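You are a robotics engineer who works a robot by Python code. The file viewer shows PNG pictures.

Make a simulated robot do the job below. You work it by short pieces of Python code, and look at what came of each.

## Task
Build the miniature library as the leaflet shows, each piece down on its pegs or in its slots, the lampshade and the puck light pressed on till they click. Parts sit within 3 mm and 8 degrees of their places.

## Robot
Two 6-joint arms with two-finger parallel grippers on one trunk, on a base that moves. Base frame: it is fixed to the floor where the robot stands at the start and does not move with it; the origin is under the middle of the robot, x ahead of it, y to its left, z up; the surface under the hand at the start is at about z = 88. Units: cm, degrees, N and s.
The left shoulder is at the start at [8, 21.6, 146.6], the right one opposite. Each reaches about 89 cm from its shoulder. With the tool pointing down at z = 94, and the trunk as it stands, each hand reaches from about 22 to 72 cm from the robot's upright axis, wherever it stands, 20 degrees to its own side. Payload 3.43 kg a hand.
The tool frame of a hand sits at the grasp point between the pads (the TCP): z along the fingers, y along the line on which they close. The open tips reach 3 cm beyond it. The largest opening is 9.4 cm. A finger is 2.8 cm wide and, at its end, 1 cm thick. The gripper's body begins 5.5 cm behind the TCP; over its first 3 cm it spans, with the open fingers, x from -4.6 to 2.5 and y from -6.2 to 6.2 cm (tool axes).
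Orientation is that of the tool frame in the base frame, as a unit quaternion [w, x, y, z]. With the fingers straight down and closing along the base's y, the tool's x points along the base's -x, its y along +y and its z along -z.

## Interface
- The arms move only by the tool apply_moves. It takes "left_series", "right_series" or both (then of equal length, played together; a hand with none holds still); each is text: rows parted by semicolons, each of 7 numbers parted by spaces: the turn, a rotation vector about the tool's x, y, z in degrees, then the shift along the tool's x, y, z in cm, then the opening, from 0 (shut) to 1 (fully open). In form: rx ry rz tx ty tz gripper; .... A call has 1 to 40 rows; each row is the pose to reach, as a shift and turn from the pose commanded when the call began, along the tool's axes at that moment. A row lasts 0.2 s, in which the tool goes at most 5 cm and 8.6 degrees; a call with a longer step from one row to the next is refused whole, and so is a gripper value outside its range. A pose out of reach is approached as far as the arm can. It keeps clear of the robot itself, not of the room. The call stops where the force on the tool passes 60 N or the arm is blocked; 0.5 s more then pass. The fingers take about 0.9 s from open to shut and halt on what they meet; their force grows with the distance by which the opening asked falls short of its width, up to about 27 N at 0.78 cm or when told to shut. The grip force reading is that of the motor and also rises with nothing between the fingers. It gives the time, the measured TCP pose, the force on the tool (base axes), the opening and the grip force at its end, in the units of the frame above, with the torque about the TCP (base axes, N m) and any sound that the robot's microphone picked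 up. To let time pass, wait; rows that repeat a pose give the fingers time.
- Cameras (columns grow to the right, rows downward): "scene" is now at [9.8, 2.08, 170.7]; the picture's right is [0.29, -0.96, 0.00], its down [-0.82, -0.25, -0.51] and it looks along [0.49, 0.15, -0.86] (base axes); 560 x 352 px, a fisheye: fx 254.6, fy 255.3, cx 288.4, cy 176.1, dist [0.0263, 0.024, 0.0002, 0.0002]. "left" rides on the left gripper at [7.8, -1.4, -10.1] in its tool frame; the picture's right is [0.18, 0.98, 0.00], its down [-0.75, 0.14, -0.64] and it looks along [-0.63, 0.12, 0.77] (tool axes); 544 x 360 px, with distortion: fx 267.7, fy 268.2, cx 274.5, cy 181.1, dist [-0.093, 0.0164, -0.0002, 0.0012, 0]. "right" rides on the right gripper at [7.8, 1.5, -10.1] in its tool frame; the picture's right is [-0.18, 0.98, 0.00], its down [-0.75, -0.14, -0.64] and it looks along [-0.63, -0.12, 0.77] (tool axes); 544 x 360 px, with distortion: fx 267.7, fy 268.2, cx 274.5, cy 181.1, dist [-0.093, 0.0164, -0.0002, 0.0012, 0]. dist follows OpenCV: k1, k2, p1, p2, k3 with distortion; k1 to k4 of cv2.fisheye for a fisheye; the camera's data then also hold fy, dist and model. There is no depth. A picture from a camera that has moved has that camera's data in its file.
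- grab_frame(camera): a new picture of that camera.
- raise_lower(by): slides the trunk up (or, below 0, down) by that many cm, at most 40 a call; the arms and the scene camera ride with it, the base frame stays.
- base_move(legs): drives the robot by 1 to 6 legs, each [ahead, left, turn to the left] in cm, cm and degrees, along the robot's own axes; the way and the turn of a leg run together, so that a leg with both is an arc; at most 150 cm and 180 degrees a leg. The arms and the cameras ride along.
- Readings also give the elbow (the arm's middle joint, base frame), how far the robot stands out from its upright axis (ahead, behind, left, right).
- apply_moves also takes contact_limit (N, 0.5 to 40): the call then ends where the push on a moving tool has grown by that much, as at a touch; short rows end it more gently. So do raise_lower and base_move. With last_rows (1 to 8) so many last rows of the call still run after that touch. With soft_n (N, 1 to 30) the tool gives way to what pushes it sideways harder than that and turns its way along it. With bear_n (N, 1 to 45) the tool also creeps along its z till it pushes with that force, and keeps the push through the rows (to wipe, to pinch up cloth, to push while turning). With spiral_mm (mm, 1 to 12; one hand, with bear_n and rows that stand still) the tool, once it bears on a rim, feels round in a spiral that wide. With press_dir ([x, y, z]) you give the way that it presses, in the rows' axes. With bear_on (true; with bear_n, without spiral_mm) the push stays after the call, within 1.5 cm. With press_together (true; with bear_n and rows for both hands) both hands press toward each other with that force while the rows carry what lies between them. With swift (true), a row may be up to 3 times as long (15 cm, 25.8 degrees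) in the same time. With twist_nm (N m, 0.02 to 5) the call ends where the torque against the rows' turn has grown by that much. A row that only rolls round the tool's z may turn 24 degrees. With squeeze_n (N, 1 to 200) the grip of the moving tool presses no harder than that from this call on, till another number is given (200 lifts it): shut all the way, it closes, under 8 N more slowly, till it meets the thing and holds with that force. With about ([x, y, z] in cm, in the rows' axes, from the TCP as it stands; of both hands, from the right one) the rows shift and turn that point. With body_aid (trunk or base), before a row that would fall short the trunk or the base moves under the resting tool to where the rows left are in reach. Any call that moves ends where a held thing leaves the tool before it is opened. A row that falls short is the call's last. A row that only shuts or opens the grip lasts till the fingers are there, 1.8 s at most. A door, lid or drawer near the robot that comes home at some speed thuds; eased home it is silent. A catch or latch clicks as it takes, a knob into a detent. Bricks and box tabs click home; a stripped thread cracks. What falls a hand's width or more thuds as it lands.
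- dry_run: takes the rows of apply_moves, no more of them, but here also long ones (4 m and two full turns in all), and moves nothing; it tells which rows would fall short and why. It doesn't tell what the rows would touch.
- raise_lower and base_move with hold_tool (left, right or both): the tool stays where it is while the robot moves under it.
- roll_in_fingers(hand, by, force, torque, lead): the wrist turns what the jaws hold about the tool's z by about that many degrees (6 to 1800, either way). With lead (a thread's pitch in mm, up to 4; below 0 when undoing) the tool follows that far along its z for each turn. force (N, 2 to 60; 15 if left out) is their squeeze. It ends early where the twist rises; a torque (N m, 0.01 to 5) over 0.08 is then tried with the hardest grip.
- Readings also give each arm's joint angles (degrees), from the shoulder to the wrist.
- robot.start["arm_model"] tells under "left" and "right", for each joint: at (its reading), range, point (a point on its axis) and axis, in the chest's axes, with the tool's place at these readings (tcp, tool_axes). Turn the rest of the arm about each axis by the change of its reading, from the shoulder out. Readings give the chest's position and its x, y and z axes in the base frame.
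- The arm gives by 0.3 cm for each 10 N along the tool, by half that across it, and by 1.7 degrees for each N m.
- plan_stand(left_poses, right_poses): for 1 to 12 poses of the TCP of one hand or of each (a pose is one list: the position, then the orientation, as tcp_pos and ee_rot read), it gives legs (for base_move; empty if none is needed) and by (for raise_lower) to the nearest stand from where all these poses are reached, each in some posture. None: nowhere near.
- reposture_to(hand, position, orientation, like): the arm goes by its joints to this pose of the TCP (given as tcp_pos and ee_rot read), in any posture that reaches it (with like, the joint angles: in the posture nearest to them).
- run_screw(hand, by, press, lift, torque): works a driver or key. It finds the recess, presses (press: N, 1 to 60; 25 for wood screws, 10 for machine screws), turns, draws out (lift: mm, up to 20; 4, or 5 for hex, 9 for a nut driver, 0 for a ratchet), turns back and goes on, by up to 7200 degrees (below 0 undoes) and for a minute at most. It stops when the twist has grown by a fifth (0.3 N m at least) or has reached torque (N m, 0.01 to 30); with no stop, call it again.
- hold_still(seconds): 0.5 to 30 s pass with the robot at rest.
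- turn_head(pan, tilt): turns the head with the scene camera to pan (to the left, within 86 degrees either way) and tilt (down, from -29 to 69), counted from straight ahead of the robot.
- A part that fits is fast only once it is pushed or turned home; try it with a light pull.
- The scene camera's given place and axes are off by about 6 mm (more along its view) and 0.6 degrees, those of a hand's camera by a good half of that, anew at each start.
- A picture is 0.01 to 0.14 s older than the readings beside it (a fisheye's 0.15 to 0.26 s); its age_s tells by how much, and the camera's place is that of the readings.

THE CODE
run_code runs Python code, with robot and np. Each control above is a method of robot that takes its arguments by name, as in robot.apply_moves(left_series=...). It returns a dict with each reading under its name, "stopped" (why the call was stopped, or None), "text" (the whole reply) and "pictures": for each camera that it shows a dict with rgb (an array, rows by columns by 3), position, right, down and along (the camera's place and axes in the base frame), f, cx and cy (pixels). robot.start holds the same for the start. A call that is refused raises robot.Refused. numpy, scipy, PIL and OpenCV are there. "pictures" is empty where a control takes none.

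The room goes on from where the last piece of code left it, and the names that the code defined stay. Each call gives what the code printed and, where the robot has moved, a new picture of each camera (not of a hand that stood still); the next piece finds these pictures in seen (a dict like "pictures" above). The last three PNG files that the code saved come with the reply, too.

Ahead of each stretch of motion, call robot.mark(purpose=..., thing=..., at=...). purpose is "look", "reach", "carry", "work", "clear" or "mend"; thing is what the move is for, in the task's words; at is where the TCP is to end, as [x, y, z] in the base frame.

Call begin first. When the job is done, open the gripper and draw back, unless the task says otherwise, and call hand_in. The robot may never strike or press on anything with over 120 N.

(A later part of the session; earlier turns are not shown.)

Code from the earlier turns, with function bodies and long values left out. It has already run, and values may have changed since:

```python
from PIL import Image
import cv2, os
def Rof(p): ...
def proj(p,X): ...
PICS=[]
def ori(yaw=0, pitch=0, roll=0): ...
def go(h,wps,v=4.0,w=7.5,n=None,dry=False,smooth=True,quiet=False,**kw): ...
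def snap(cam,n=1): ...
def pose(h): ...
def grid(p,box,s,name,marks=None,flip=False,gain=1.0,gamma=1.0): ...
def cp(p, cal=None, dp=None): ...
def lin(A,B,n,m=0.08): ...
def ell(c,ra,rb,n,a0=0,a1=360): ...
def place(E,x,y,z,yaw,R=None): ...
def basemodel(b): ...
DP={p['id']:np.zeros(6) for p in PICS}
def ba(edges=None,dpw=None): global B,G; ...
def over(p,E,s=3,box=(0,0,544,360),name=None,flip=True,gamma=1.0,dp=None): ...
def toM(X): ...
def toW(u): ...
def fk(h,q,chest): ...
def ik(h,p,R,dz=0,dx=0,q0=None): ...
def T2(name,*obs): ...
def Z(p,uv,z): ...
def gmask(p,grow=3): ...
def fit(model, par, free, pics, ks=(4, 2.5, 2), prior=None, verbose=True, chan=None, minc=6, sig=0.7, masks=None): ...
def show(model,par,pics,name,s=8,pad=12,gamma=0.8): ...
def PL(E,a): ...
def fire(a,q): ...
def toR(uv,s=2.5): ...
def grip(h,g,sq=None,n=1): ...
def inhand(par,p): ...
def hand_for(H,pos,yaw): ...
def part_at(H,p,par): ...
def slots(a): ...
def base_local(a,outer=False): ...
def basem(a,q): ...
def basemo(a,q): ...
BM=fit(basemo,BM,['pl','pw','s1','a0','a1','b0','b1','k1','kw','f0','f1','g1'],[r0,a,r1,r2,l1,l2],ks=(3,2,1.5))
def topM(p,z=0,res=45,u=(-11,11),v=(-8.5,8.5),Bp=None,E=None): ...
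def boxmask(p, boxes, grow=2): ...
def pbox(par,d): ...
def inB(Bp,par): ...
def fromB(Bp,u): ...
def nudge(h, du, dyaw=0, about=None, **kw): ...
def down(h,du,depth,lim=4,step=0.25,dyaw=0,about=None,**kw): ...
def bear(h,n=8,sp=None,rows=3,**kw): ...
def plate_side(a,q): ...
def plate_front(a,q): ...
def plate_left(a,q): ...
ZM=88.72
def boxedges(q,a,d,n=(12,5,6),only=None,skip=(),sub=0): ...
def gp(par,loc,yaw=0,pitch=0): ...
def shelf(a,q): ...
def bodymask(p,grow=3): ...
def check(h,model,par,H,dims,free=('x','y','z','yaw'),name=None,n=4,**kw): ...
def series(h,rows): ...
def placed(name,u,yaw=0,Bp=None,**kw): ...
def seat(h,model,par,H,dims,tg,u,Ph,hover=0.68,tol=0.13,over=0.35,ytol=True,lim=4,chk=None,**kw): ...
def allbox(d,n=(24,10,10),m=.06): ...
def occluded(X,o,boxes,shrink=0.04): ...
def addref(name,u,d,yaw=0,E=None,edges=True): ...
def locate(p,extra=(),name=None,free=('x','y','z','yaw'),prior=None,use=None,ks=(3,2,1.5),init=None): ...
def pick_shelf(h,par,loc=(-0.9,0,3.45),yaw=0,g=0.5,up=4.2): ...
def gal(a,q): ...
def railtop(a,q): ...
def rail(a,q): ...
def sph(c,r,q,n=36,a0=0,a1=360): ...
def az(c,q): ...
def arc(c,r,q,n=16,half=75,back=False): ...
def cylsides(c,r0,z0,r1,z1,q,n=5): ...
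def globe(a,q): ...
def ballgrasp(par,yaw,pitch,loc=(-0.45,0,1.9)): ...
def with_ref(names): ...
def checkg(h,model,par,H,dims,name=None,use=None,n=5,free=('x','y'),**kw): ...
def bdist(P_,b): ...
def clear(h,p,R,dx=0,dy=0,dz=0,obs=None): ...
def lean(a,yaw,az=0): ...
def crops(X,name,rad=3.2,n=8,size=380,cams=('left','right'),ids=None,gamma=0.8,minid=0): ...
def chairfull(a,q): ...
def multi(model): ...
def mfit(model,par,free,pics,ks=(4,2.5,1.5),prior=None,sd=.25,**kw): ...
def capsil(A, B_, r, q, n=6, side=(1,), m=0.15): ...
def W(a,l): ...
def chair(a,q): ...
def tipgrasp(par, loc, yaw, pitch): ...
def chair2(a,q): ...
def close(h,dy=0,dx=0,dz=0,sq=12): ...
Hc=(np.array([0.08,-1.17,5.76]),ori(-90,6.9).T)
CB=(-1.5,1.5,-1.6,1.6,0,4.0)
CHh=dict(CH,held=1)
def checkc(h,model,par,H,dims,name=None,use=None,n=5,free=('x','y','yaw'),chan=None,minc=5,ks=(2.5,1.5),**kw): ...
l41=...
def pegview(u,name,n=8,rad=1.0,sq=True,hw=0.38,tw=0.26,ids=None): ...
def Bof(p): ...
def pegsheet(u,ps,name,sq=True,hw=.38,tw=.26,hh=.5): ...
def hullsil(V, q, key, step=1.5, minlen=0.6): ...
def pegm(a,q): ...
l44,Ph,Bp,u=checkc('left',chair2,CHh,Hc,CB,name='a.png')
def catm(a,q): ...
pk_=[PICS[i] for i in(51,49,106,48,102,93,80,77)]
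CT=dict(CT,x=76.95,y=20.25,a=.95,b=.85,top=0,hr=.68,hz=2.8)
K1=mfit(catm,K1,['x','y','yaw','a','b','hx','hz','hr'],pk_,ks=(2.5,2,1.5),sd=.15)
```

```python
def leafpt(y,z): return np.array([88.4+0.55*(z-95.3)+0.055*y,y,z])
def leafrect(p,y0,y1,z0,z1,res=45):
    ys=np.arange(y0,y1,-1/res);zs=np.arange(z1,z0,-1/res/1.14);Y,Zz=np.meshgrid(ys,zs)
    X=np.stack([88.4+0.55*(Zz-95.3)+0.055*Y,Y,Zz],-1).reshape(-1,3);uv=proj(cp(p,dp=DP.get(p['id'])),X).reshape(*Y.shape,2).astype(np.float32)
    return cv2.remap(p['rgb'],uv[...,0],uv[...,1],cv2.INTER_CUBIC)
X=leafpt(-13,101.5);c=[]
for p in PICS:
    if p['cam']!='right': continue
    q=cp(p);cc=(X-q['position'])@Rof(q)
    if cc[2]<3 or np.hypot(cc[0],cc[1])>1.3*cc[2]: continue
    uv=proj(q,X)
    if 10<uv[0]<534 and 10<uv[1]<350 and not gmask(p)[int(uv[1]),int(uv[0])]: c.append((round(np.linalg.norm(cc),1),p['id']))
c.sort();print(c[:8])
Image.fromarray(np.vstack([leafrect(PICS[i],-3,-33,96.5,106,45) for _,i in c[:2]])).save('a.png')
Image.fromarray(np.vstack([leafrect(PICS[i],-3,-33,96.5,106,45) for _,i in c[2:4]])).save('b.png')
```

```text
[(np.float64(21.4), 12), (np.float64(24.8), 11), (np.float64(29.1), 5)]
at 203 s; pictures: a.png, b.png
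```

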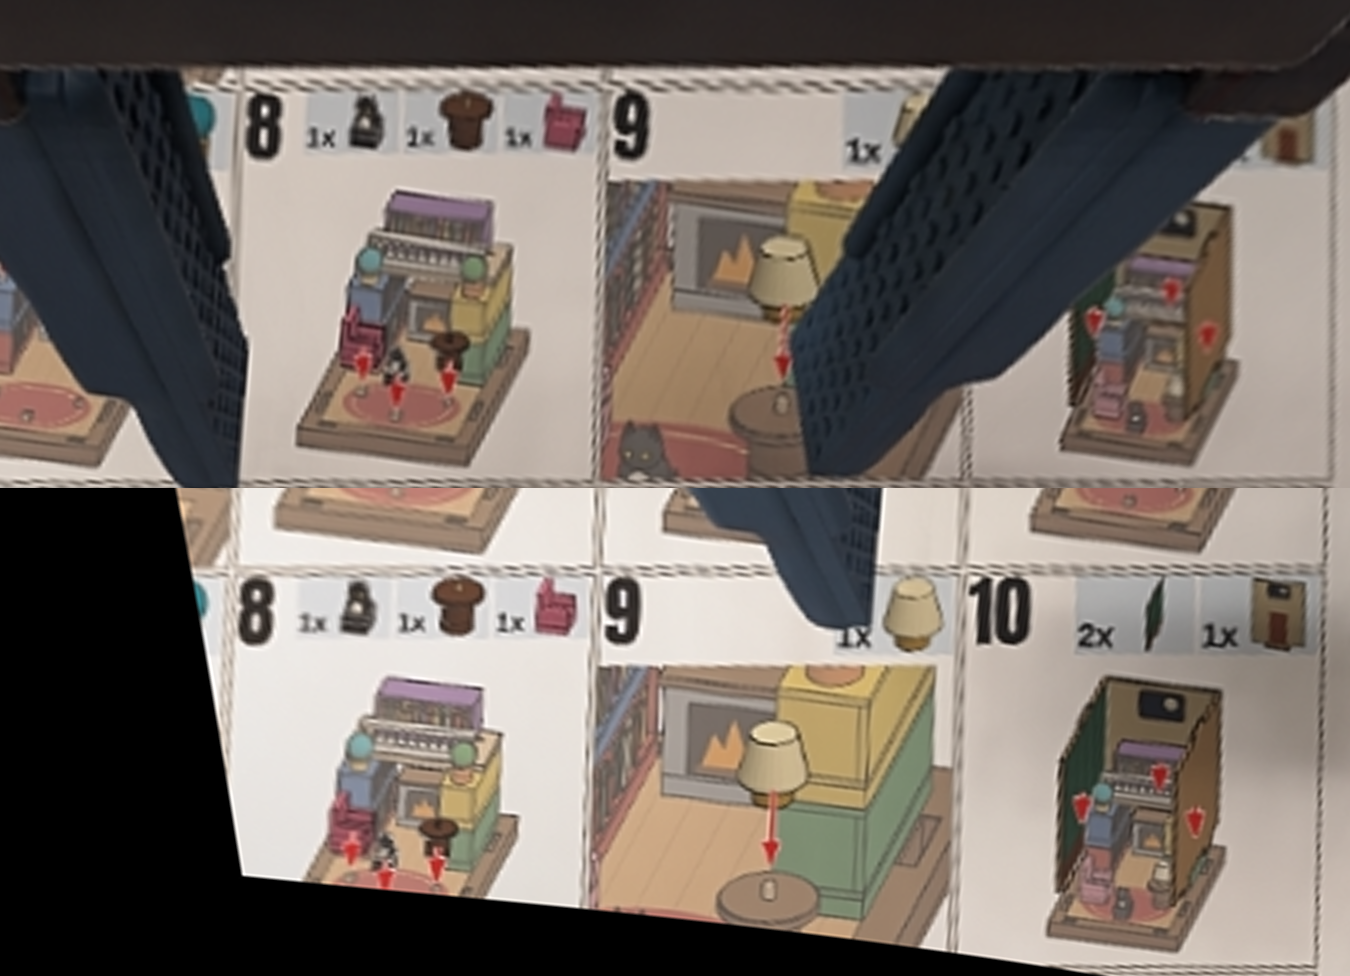

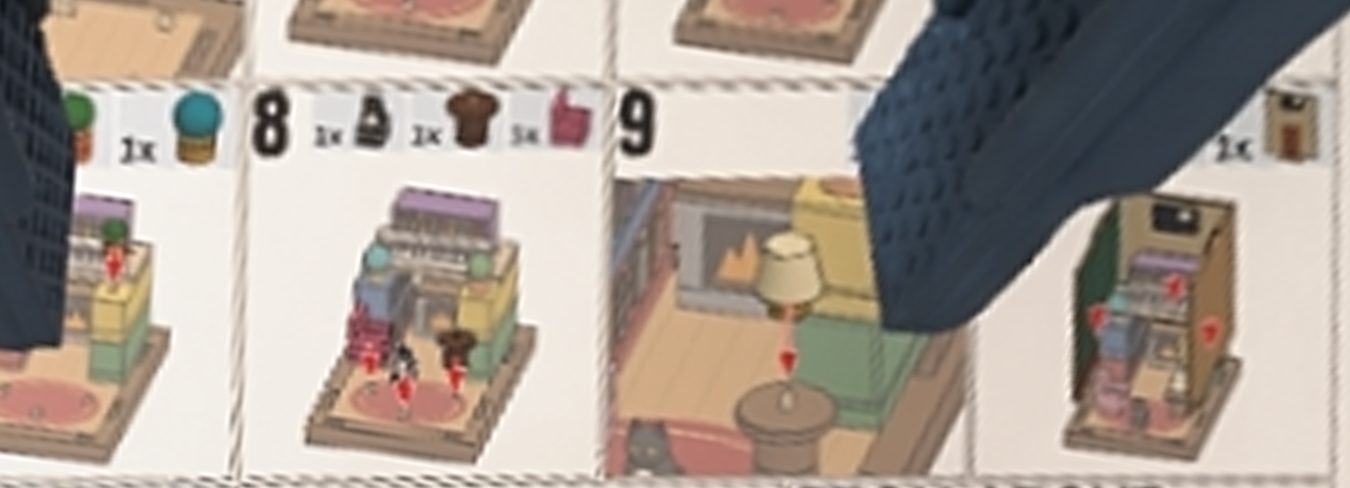

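```python
CT=dict(x=77.1,y=20.3,z=ZM,yaw=-46.2,a=1.0,b=.85,hb=1.2,hx=.28,hz=2.76,hr=.64,tag='cat',top=0)
Pg,Rg=tipgrasp(CT,(0.15,0,0.5),180,0);print(Pg)
p,R=pose('left')
robot.mark(purpose='clear',thing='armchair',at=(p-R[:,2]*3).round(1).tolist())
grip('left',0.2)
addref('chair',(-3.38,3.63,0),CB,yaw=90,edges=False)
robot.mark(purpose='reach',thing='cat',at=Pg.round(1).tolist())
w=[(p-R[:,2]*3,R,0.2),((57.5,20,102.5),ori(15,5),0.25),((64,24,103),ori(55,3),0.3),((73,23.5,101),ori(102,0),0.35),(Pg+[0,0,5],Rg,0.36)]
r=go('left',w,dry=True)
if 'every row' in r['text']:
    go('left',w)
    l45=snap('left',5)
    K2=fit(catm,CT,['x','y','yaw'],[l45],ks=(5,3,1.5),masks=[gmask(l45,1)])
    show(catm,dict(K2,top=1),[l45],'a.png',s=10,pad=25,gamma=.6);print(inhand(K2,l45)[0])
```

```text
[77.2  20.19 92.22]
left p [56.6  15.06 96.22] yaw/roll/pitch [-2.17  0.03  7.09] F [-0.2, 0.0, 1.6] T [0.03, -0.01, 0.02] w 1.89 gf 0.0
  t 203.9 stopped: None ["left joints allow a turn about the tool's z of: [200.0, -140.0]"]
20 every row is in reach
left p [77.06 19.96 97.24] yaw/roll/pitch [133.7   -0.15   0.1 ] F [-0.3, 0.1, 0.5] T [-0.01, -0.02, -0.04] w 3.31 gf 0.0
  t 208.3 stopped: None ["left joints allow a turn about the tool's z of: [310.0, -20.0]"]
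x=77.04(0.02) y=20.27(0.02) yaw=-46.91(1.36) | rms [(27, 0.29)]
[-0.22 -0.17  8.53]
at 208 s; pictures: scene, left, a.png
```

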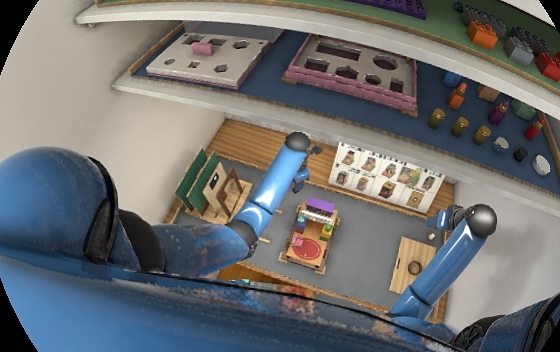

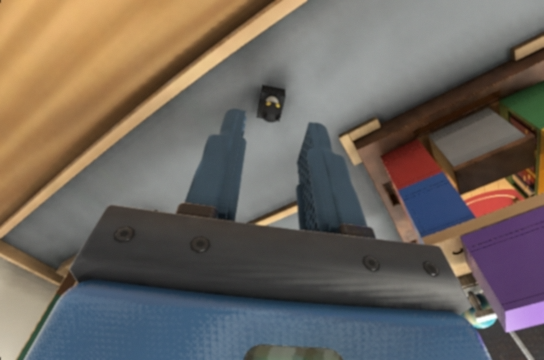

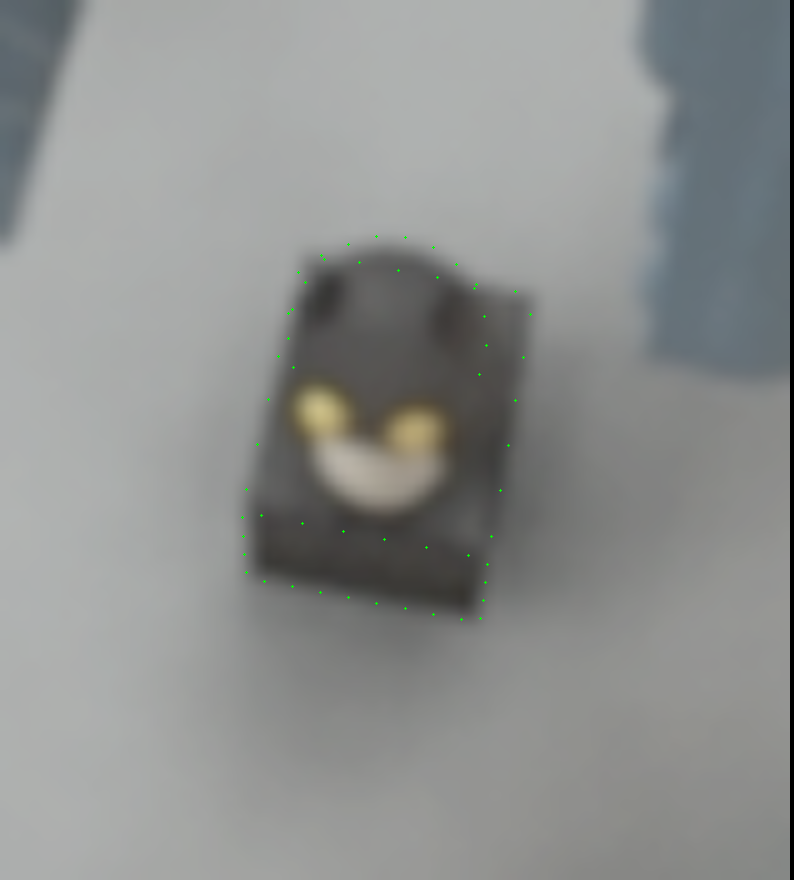

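```python
CT=dict(K2,yaw=-46.5)
Pg,Rg=tipgrasp(CT,(0.15,0,0.52),180,0);print(Pg)
robot.mark(purpose='reach',thing='cat',at=Pg.round(1).tolist())
go('left',[(Pg+[0,0,2.5],Rg,0.36),(Pg,Rg,0.36)],v=1.8)
l46=snap('left',5)
K3=fit(catm,CT,['x','y','yaw'],[l46],ks=(5,3,1.5),masks=[gmask(l46,1)])
show(catm,dict(K3,top=1),[l46],'a.png',s=10,pad=25,gamma=.7);print(inhand(K3,l46)[0])
```

```text
[77.14 20.16 92.24]
left p [77.03 20.26 92.18] yaw/roll/pitch [133.59  -0.27   0.03] F [0.7, 0.1, -0.4] T [0.01, 0.03, -0.03] w 3.31 gf 0.1
  t 209.4 stopped: None ["left joints allow a turn about the tool's z of: [310.0, -20.0]"]
x=76.95(0.01) y=20.25(0.02) yaw=-45.31(1.36) | rms [(24, 0.44)]
[-0.05  0.08  3.46]
at 209 s; pictures: scene, left, a.png
```

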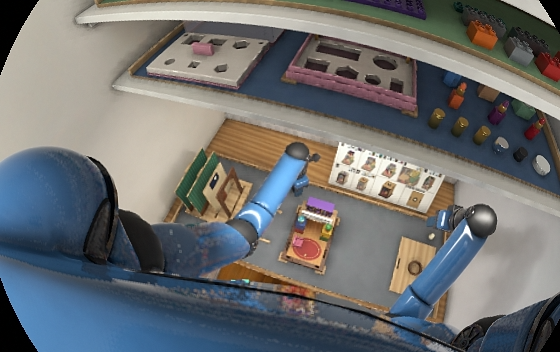

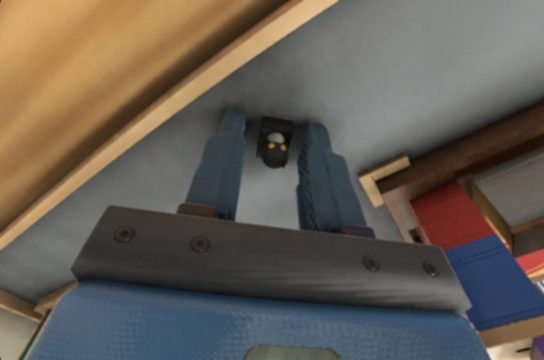

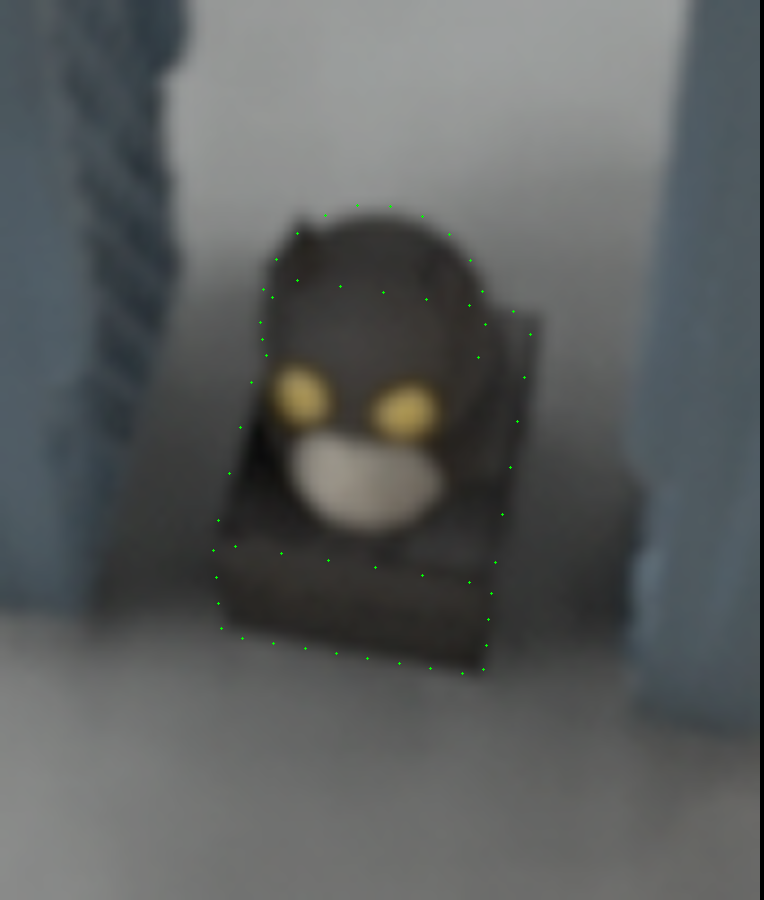

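```python
grip('left',0,14)
l47=snap('left',6)
def cath(a,q):
    # the cat as seen from its front, held
    E=[PL(np.vstack([lin((a['a'],-a['b'],0),(a['a'],a['b'],0),12,.12),lin((a['a'],-a['b'],0),(a['a'],-a['b'],a['hb']),4,.15),lin((a['a'],a['b'],0),(a['a'],a['b'],a['hb']),4,.15)]),a)]
    E.append(sph(W(a,(a['hx'],0,a['hz'])),a['hr'],q,6,70,110))
    return np.vstack(E)
Hk=(np.array([-0.05,0,3.47]),ori(180,0).T)
K4=fit(cath,part_at(Hk,l47,CT),['x','y'],[l47],ks=(3,1.5),masks=[gmask(l47,0)],minc=4)
show(catm,dict(K4,top=1),[l47],'a.png',s=10,pad=25,gamma=.7);print(inhand(K4,l47)[0])
```

```text
left p [76.98 20.22 92.22] yaw/roll/pitch [133.58  -0.26   0.05] F [0.3, 0.0, 0.6] T [0.0, 0.0, 0.0] w 1.67 gf 13.5
  t 211.1 stopped: None ["left joints allow a turn about the tool's z of: [310.0, -20.0]"]
x=76.99(0.03) y=20.39(0.04) | rms [(18, 0.23)]
[-0.12 -0.11  3.47]
at 211 s; pictures: scene, left, a.png
```

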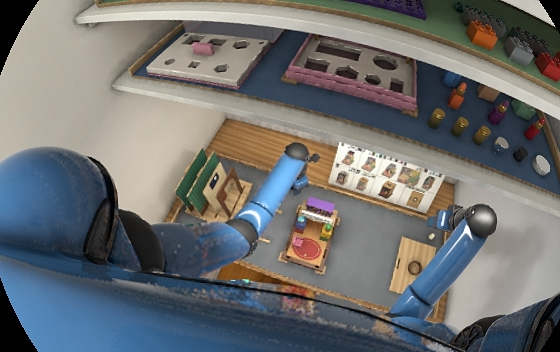

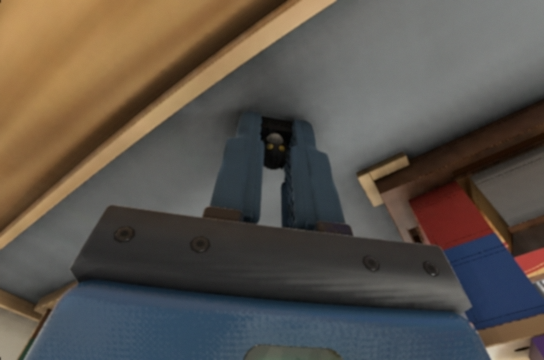

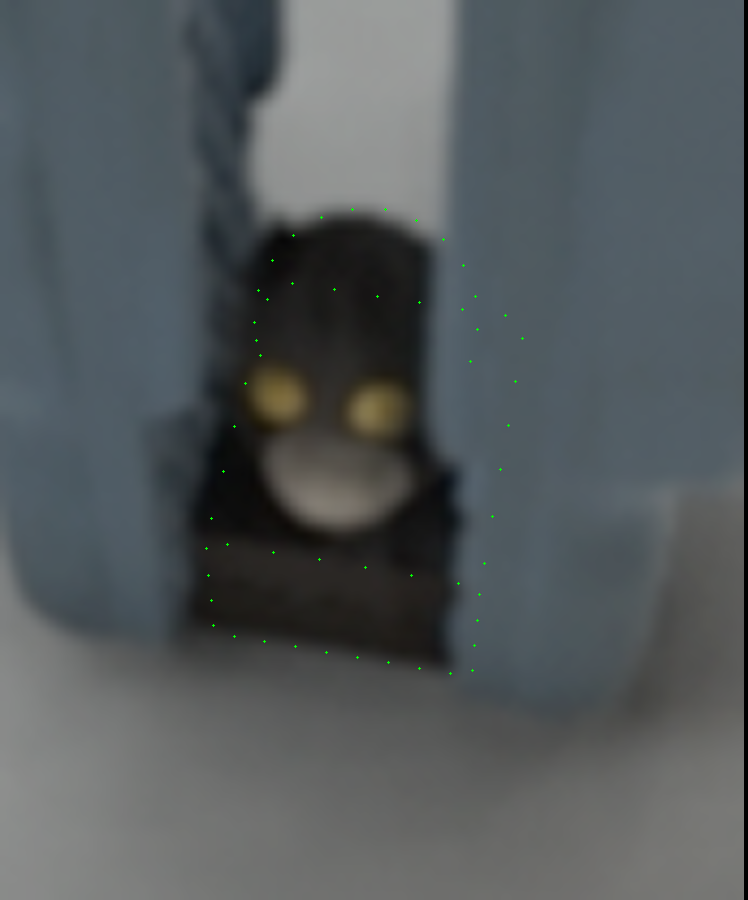

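```python
Hk=(np.array([-0.08,0,3.47]),ori(180,0).T);KB=(-1,1,-.85,.85,0,3.7)
ph,Rh=hand_for(Hk,fromB(BM,(-6.62,-0.2,1.6)),BM['yaw']+180);print(ph)
robot.mark(purpose='carry',thing='cat',at=ph.round(1).tolist())
p,R=pose('left')
w=[(p+[0,0,2.5],R),((75,22.5,98),ori(120,0)),((66,24.5,100.5),lean(5,75)),((56.5,19.5,100),lean(8,25)),((54.2,12.5,98.5),lean(3,2)),(ph,Rh)]
r=go('left',w,dry=True)
def checkf(h,model,par,H,dims,name=None,n=5,**kw):
    p=snap(h,n);Ph=part_at(H,p,par)
    Bp=locate(p,[pbox(Ph,dims)],name);u=inB(Bp,Ph);print('part in plate frame',u,'tilt %.1f %.1f'%(Ph['rx'],Ph['ry']),' by readings',inB(BM,Ph))
    return p,Ph,Bp,u
if 'every row' in r['text']:
    go('left',w)
    l48,Ph,Bp,u=checkf('left',catm,CT,Hk,KB,name='a.png')
    show(catm,dict(Ph,top=1),[l48],'b.png',s=10,pad=30)
    K5=fit(cath,Ph,['x'],[l48],ks=(2,1.5),masks=[gmask(l48,0)],minc=4);print(inhand(K5,l48)[0])
```

```text
[53.76 10.17 95.63]
21 every row is in reach
left p [53.93 10.34 95.74] yaw/roll/pitch [-2.47 -0.7  -0.31] F [-0.5, -1.1, 0.3] T [-0.02, 0.0, -0.01] w 1.67 gf 13.4
  t 215.8 stopped: None ["left joints allow a turn about the tool's z of: [210.0, -130.0]"]
x=60.38(0.01) y=10.09(0.01) z=90.50(0.01) yaw=-2.55(0.06) | rms [(204, 0.25)]
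part in plate frame [  -6.39   -0.08    1.77 -179.92] tilt 0.7 -0.3  by readings [  -6.48   -0.07    1.71 -179.77]
x=53.99(0.01) | rms [(19, 0.6)]
[-0.08 -0.    3.47]
at 216 s; pictures: scene, left, a.png, b.png
```

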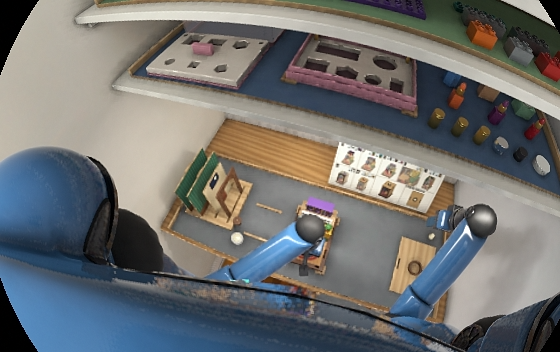

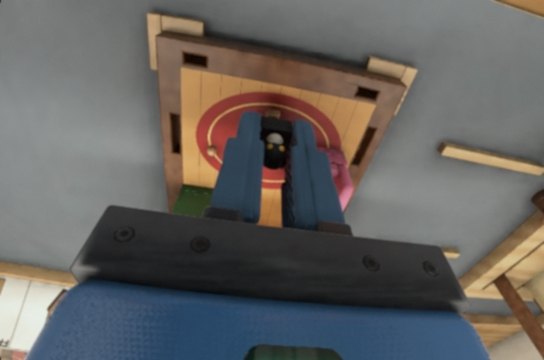

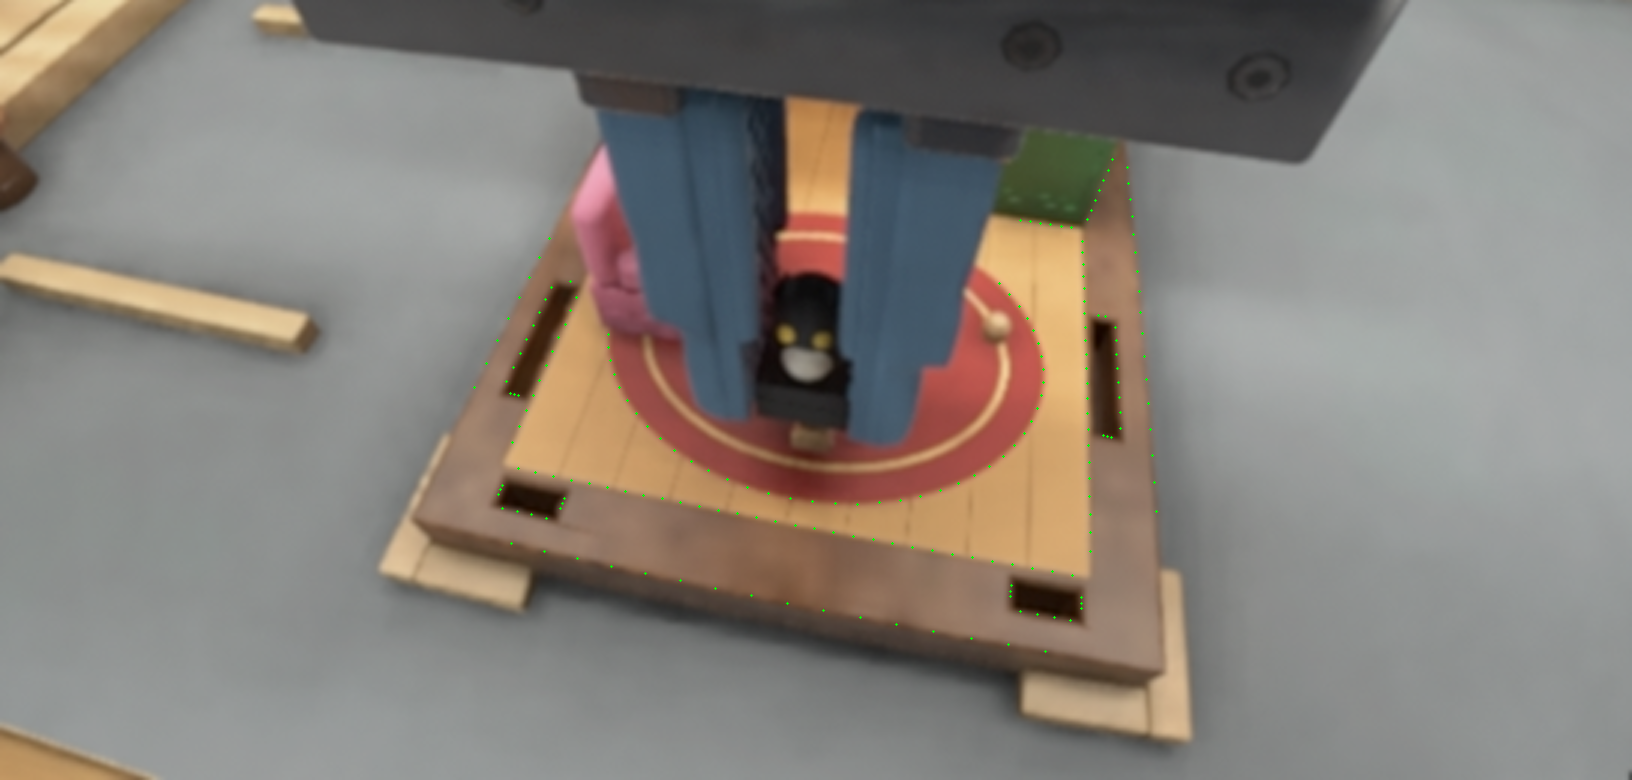

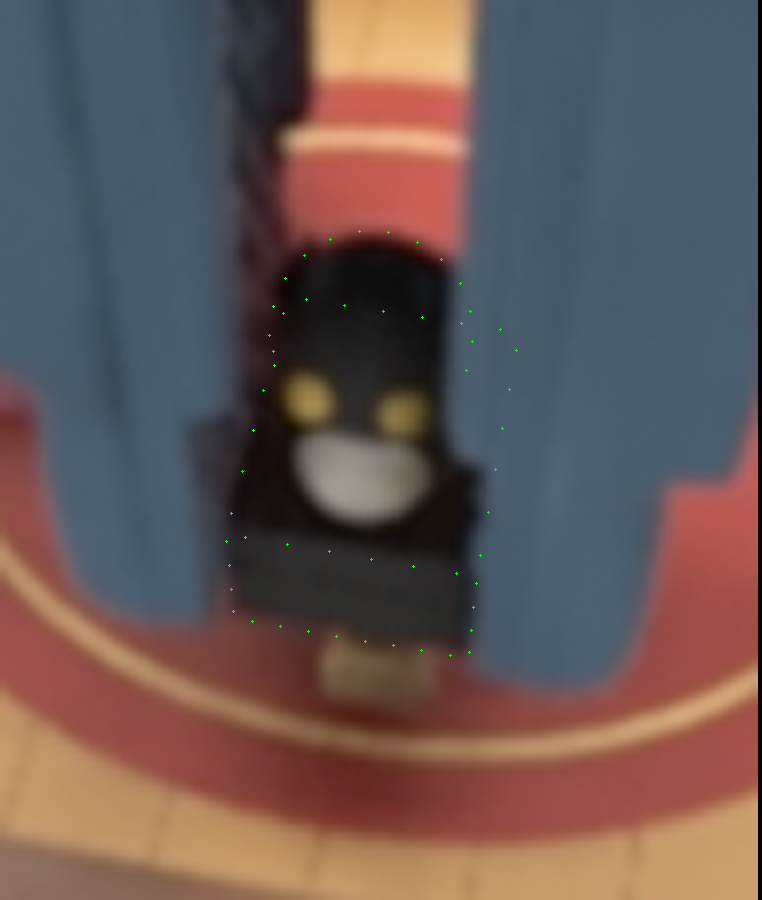

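```python
robot.mark(purpose='carry',thing='cat',at=hand_for(Hk,fromB(BM,(-6.62,-0.2,0)),BM['yaw']+180)[0].round(1).tolist())
l49,Ph,Bp,u=seat('left',catm,CT,Hk,KB,[-6.61,-0.2,0,180],u,Ph,hover=0.85,lim=5,tol=0.2,chk=checkf)
show(catm,dict(Ph,top=1),[l49],'b.png',s=10,pad=30)
```

```text
left p [53.85 10.39 94.86] yaw/roll/pitch [-2.54 -0.75 -0.22] F [-0.3, -0.7, 0.1] T [-0.02, 0.0, 0.01] w 1.67 gf 13.1
  t 216.4 stopped: None ["left joints allow a turn about the tool's z of: [210.0, -130.0]"]
x=60.49(0.01) y=10.12(0.01) z=90.43(0.01) yaw=-2.75(0.06) | rms [(200, 0.27)]
part in plate frame [  -6.59   -0.09    0.95 -179.79] tilt 0.8 -0.2  by readings [  -6.56   -0.02    0.83 -179.84]
left p [53.69 10.11 93.8 ] yaw/roll/pitch [-2.53 -0.65 -0.23] F [-1.1, 2.6, 1.8] T [0.07, 0.05, 0.01] w 1.67 gf 13.4
  t 218.2 stopped: stopped in row 6 (left hand): the force on the tool changed by as much as was asked; the commanded pose now lies on the row's line, as far along as the tool got ["left joints allow a turn about the tool's z of: [210.0, -130.0]", "stopped in row 6 (left hand): the force on the tool changed by as much as was asked; the commanded pose now lies on the row's line, as far along as the tool got"]
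x=60.37(0.01) y=9.99(0.01) z=90.40(0.01) yaw=-2.72(0.05) | rms [(191, 0.23)]
part in plate frame [  -6.61   -0.24   -0.07 -179.81] tilt 0.7 -0.2  by readings [  -6.7    -0.31   -0.23 -179.83]
at 218 s; pictures: scene, left, a.png, b.png
```

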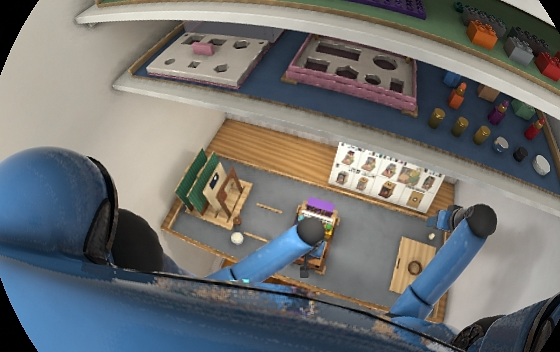

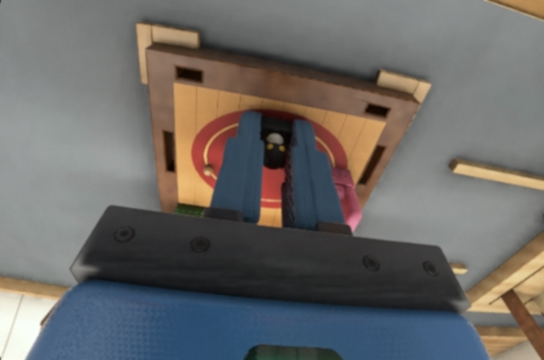

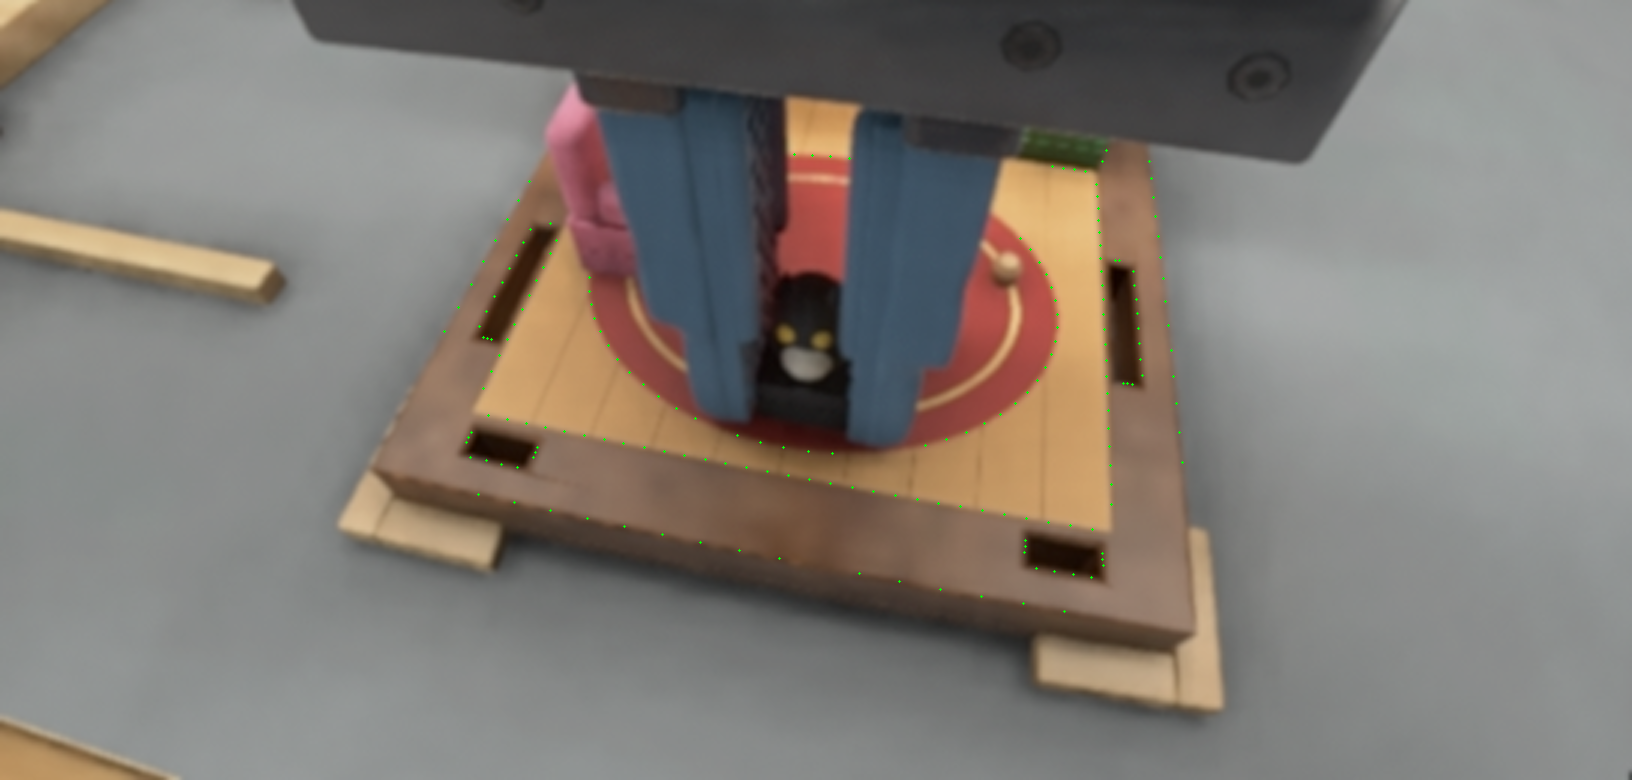

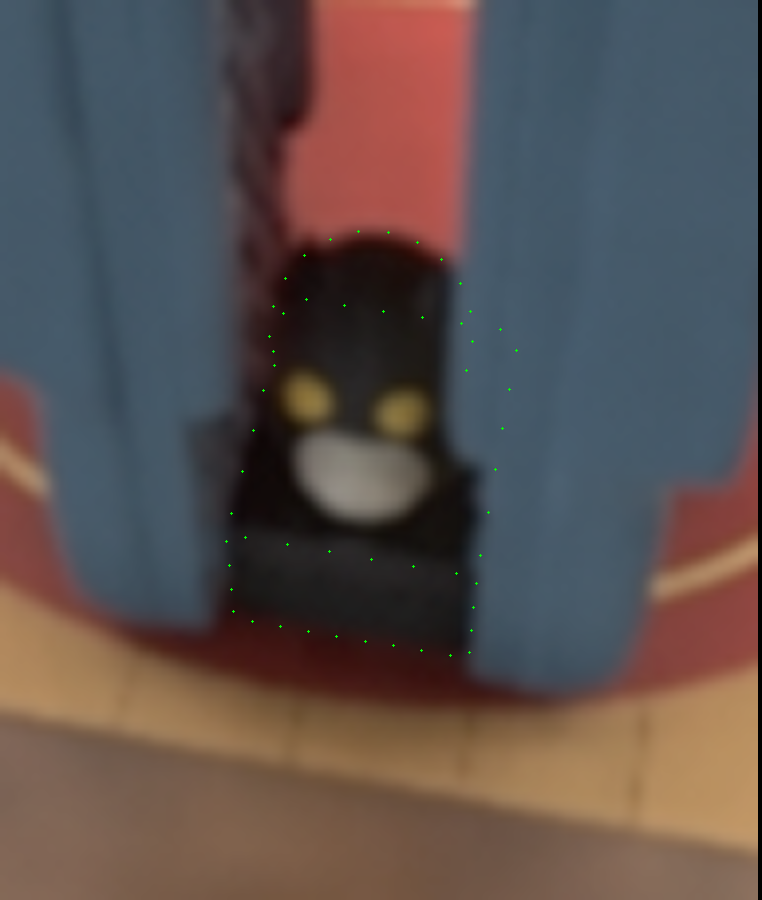

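```python
def circ(a,c,r,n,a0=0,a1=360):
    return PL(ell(c,r,r,n,a0,a1),a)
def tabm(a,q):
    c=np.array([a['x'],a['y'],a['z']]);A=az(c,q)-a['yaw'];E=[]
    E.append(circ(a,(0,0,a['ht']),a['R'],18,A+180-80,A+180+80))
    E.append(circ(a,(0,0,a['ht']-a['tt']),a['R'],18,A-80,A+80))
    if a.get('rim'): E.append(circ(a,(0,0,a['ht']),a['R'],12,A-60,A+60))
    if not a.get('nofoot'): E.append(circ(a,(0,0,0),a['r'],12,A-70,A+70))
    if a.get('sides'): E.append(cylsides(c,a['r'],0,a['r'],a['sides'],q,4))
    return np.vstack(E)
TB=dict(x=58.5,y=36.55,z=ZM,yaw=0,R=1.55,r=.95,ht=2.6,tt=.3,sides=.7,tag='tab')
pt_=[PICS[i] for i in(114,57,25,22,20,1,9,7)]
show(tabm,TB,pt_[:4],'a.png',s=10);show(tabm,TB,pt_[4:],'b.png',s=10)
```

```text
at 218 s; pictures: a.png, b.png
```

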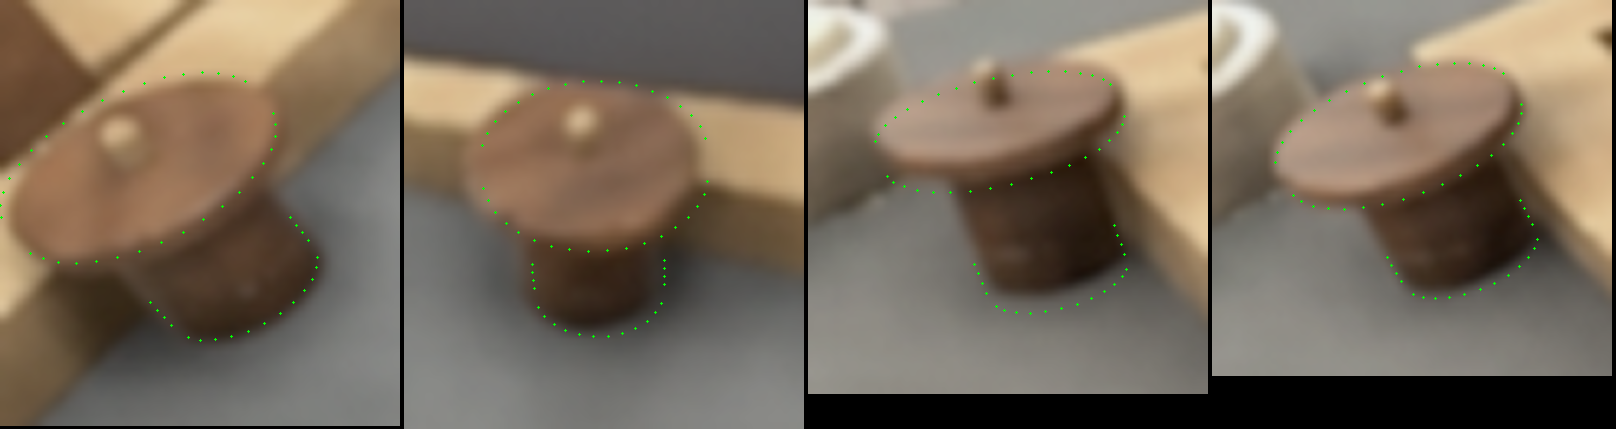

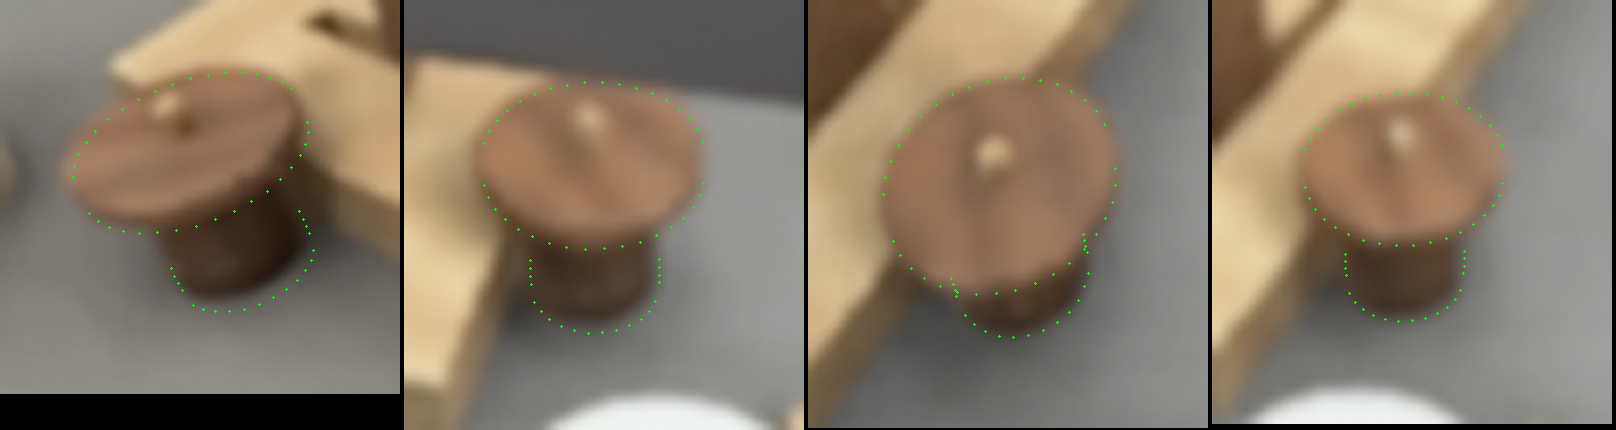

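```python
T1=mfit(tabm,TB,['x','y','R','r','ht','tt'],pt_,ks=(3,2,1.5),sd=.15,prior={'tt':.1})
show(multi(tabm),T1,pt_[:4],'a.png',s=10)
grid(l41,(400,40,544,360),3.5,'b.png',flip=True)
grid(PICS[1],(60,0,260,220),4.5,'c.png',flip=True)
```

```text
x=58.40(0.08) y=36.59(0.06) R=1.62(0.01) r=0.94(0.01) ht=2.53(0.02) tt=-0.03(0.02) dx114=0.04(0.08) dy114=-0.19(0.06) dx57=-0.07(0.08) dy57=-0.03(0.06) dx25=-0.38(0.09) dy25=0.12(0.06) dx22=-0.05(0.09) dy22=-0.00(0.06) dx20=-0.17(0.09) dy20=0.04(0.06) dx1=0.21(0.09) dy1=0.04(0.06) dx9=0.10(0.08) dy9=-0.02(0.06) dx7=0.08(0.09) dy7=-0.01(0.06) | rms [(44, 0.31), (40, 0.35), (56, 0.29), (55, 0.28), (55, 0.19), (41, 0.34), (52, 0.31), (54, 0.28)]
at 218 s; pictures: a.png, b.png, c.png
```

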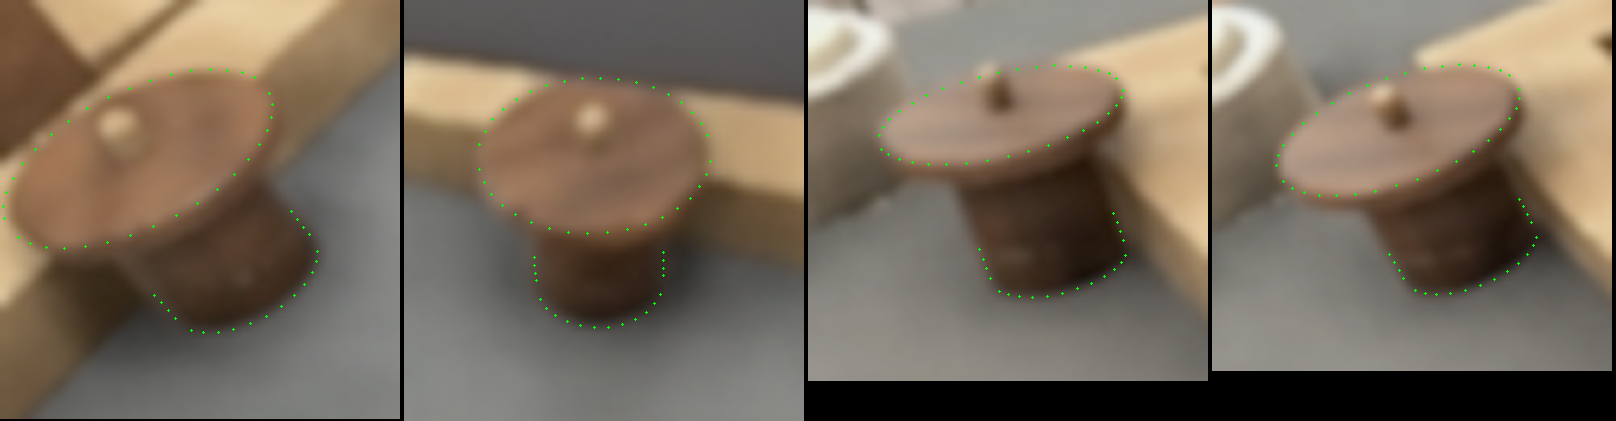

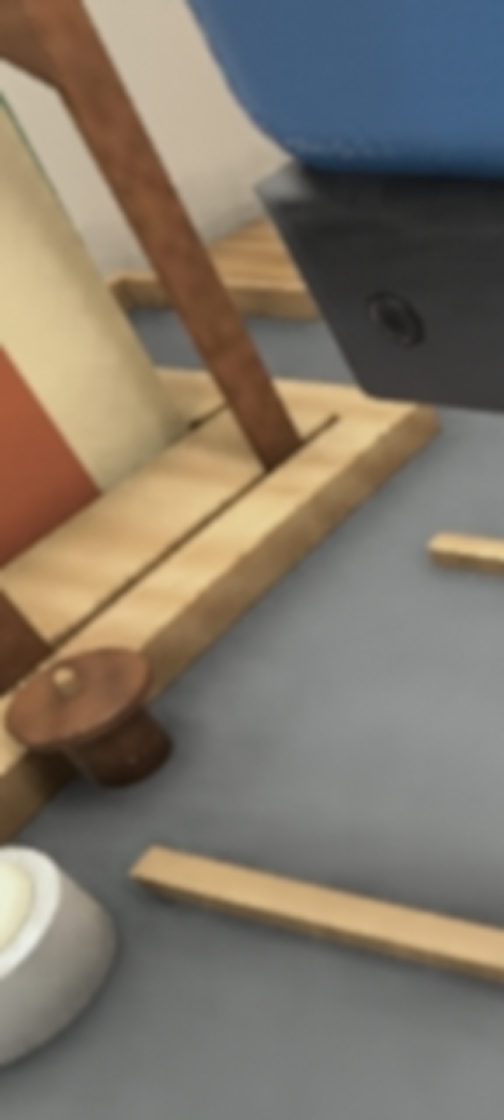

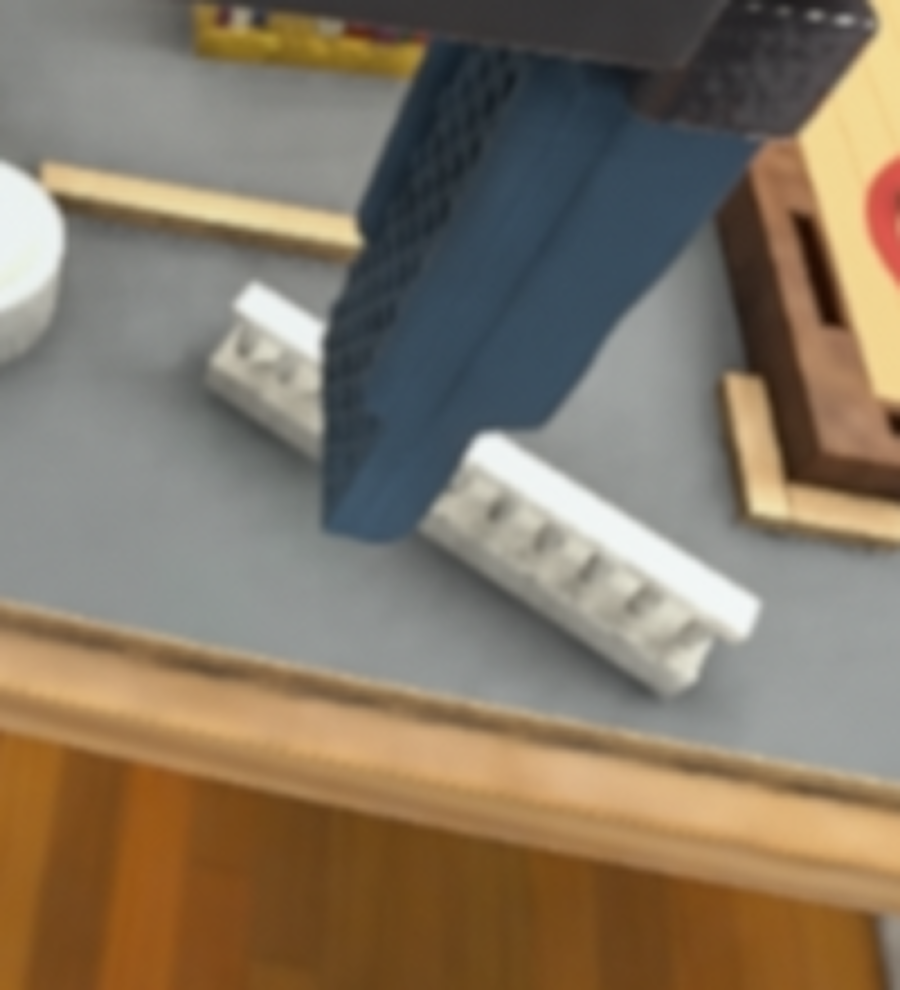

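```python
f=lambda X,Y:(544-X/3.5-.5,360-Y/3.5-.5)
print('rack bottom edge',Z(l41,f(20,828),ZM),Z(l41,f(440,432),ZM))
for z in(90.3,90.5): print('rack top edge',Z(l41,f(160,660),z),Z(l41,f(428,407),z),'arch',Z(l41,f(52,652),z),Z(l41,f(0,695),z),Z(l41,f(268,470),z),Z(l41,f(303,443),z))
print('strip end',Z(l41,f(130,873),89.3),Z(l41,f(158,847),89.3))
def puckm(a,q):
    c=np.array([a['x'],a['y'],a['z']]);A=az(c,q)-a['yaw']
    return np.vstack([circ(a,(0,0,a['h']),a['R'],18,A+180-85,A+180+85),circ(a,(0,0,0),a['R0'],14,A-75,A+75),cylsides(c,a['R0'],0,a['R'],a['h'],q,5)])
crops((52.5,35.5,90.3),'a.png',rad=3.5,n=8)
TB=dict(x=58.4,y=36.55,z=ZM,yaw=0,R=1.6,r=.94,ht=2.55,tt=0,sides=.7,tag='tab')
for yw,pit in[(90,20),(87,22),(87,25),(70,25)]:
    Pg,Rg=tipgrasp(TB,(0,-0.2,1.85),yw,pit);clear('left',Pg,Rg);clear('left',Pg-Rg[:,2]*5,Rg)
    print('   body corners',[np.round(Pg+Rg@np.array(c),1) for c in[(-4.6,-4.65,-5.5),(-4.6,4.65,-5.5),(-1.33,2.3,3),(-1.33,-2.3,3),(1.33,-2.3,3)]])
```

```text
rack bottom edge [56.03 37.75 88.72] [74.55 36.72 88.72]
rack top edge [60.58 36.37 90.3 ] [73.73 36.17 90.3 ] arch [60.32 39.72 90.3 ] [58.7  39.83 90.3 ] [69.15 39.44 90.3 ] [70.85 39.31 90.3 ]
rack top edge [60.42 36.1  90.5 ] [73.41 35.91 90.5 ] arch [60.16 39.42 90.5 ] [58.56 39.52 90.5 ] [68.89 39.14 90.5 ] [70.57 39.01 90.5 ]
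strip end [55.21 33.31 89.3 ] [55.95 33.16 89.3 ]
left [58.4 35.3 93.4] err 0.00 [ -3. -13.   0. 106. -20. -94.  91.] {'shelf': 26.3, 'side': 18.3, 'back': 8.8, 'leaf': 31.5}
left [58.4 33.6 98.1] err 0.00 [  -6.  -13.    0.  115.  -20. -103.   92.] {'shelf': 21.7, 'side': 20.3, 'back': 11.2, 'leaf': 30.5}
   body corners [array([ 63. ,  37.8, 100.1]), array([ 53.8,  37.8, 100.1]), array([56.1, 37.6, 91. ]), array([60.7, 37.6, 91. ]), array([60.7, 35.1, 90.1])]
left [58.3 35.2 93.4] err 0.00 [ -4. -14.   0. 106. -22. -93.  90.] {'shelf': 26.6, 'side': 18.8, 'back': 9.3, 'leaf': 31.4}
left [58.2 33.4 98. ] err 0.00 [  -8.  -14.    0.  115.  -22. -102.   91.] {'shelf': 22.0, 'side': 20.9, 'back': 11.7, 'leaf': 30.5}
   body corners [array([ 63.1,  37.2, 100.2]), array([ 53.8,  37.7, 100.2]), array([56.2, 37.7, 91.1]), array([60.8, 37.5, 91.1]), array([60.6, 35. , 90.1])]
left [58.3 35.1 93.3] err 0.00 [ -7. -14.   0. 105. -25. -93.  93.] {'shelf': 27.0, 'side': 19.6, 'back': 10.1, 'leaf': 30.9}
left [58.2 33.  97.8] err 0.00 [ -11.  -13.    0.  113.  -25. -102.   93.] {'shelf': 22.6, 'side': 21.9, 'back': 12.6, 'leaf': 29.9}
   body corners [array([ 63.1,  36.7, 100.2]), array([ 53.8,  37.2, 100.2]), array([56.2, 37.7, 91.1]), array([60.8, 37.4, 91.1]), array([60.6, 35. , 90. ])]
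left [58.  35.2 93.3] err 0.00 [ -6. -18.   0. 109. -24. -85.  77.] {'shelf': 27.3, 'side': 19.2, 'back': 10.0, 'leaf': 33.6}
left [57.2 33.2 97.8] err 0.00 [-11. -19.   0. 118. -25. -94.  78.] {'shelf': 22.9, 'side': 21.4, 'back': 12.5, 'leaf': 33.3}
   body corners [array([ 63. ,  35.3, 100.2]), array([ 54.2,  38.5, 100.2]), array([56.7, 38.3, 91.1]), array([61. , 36.7, 91.1]), array([60.1, 34.4, 90. ])]
at 218 s; pictures: a.png
```

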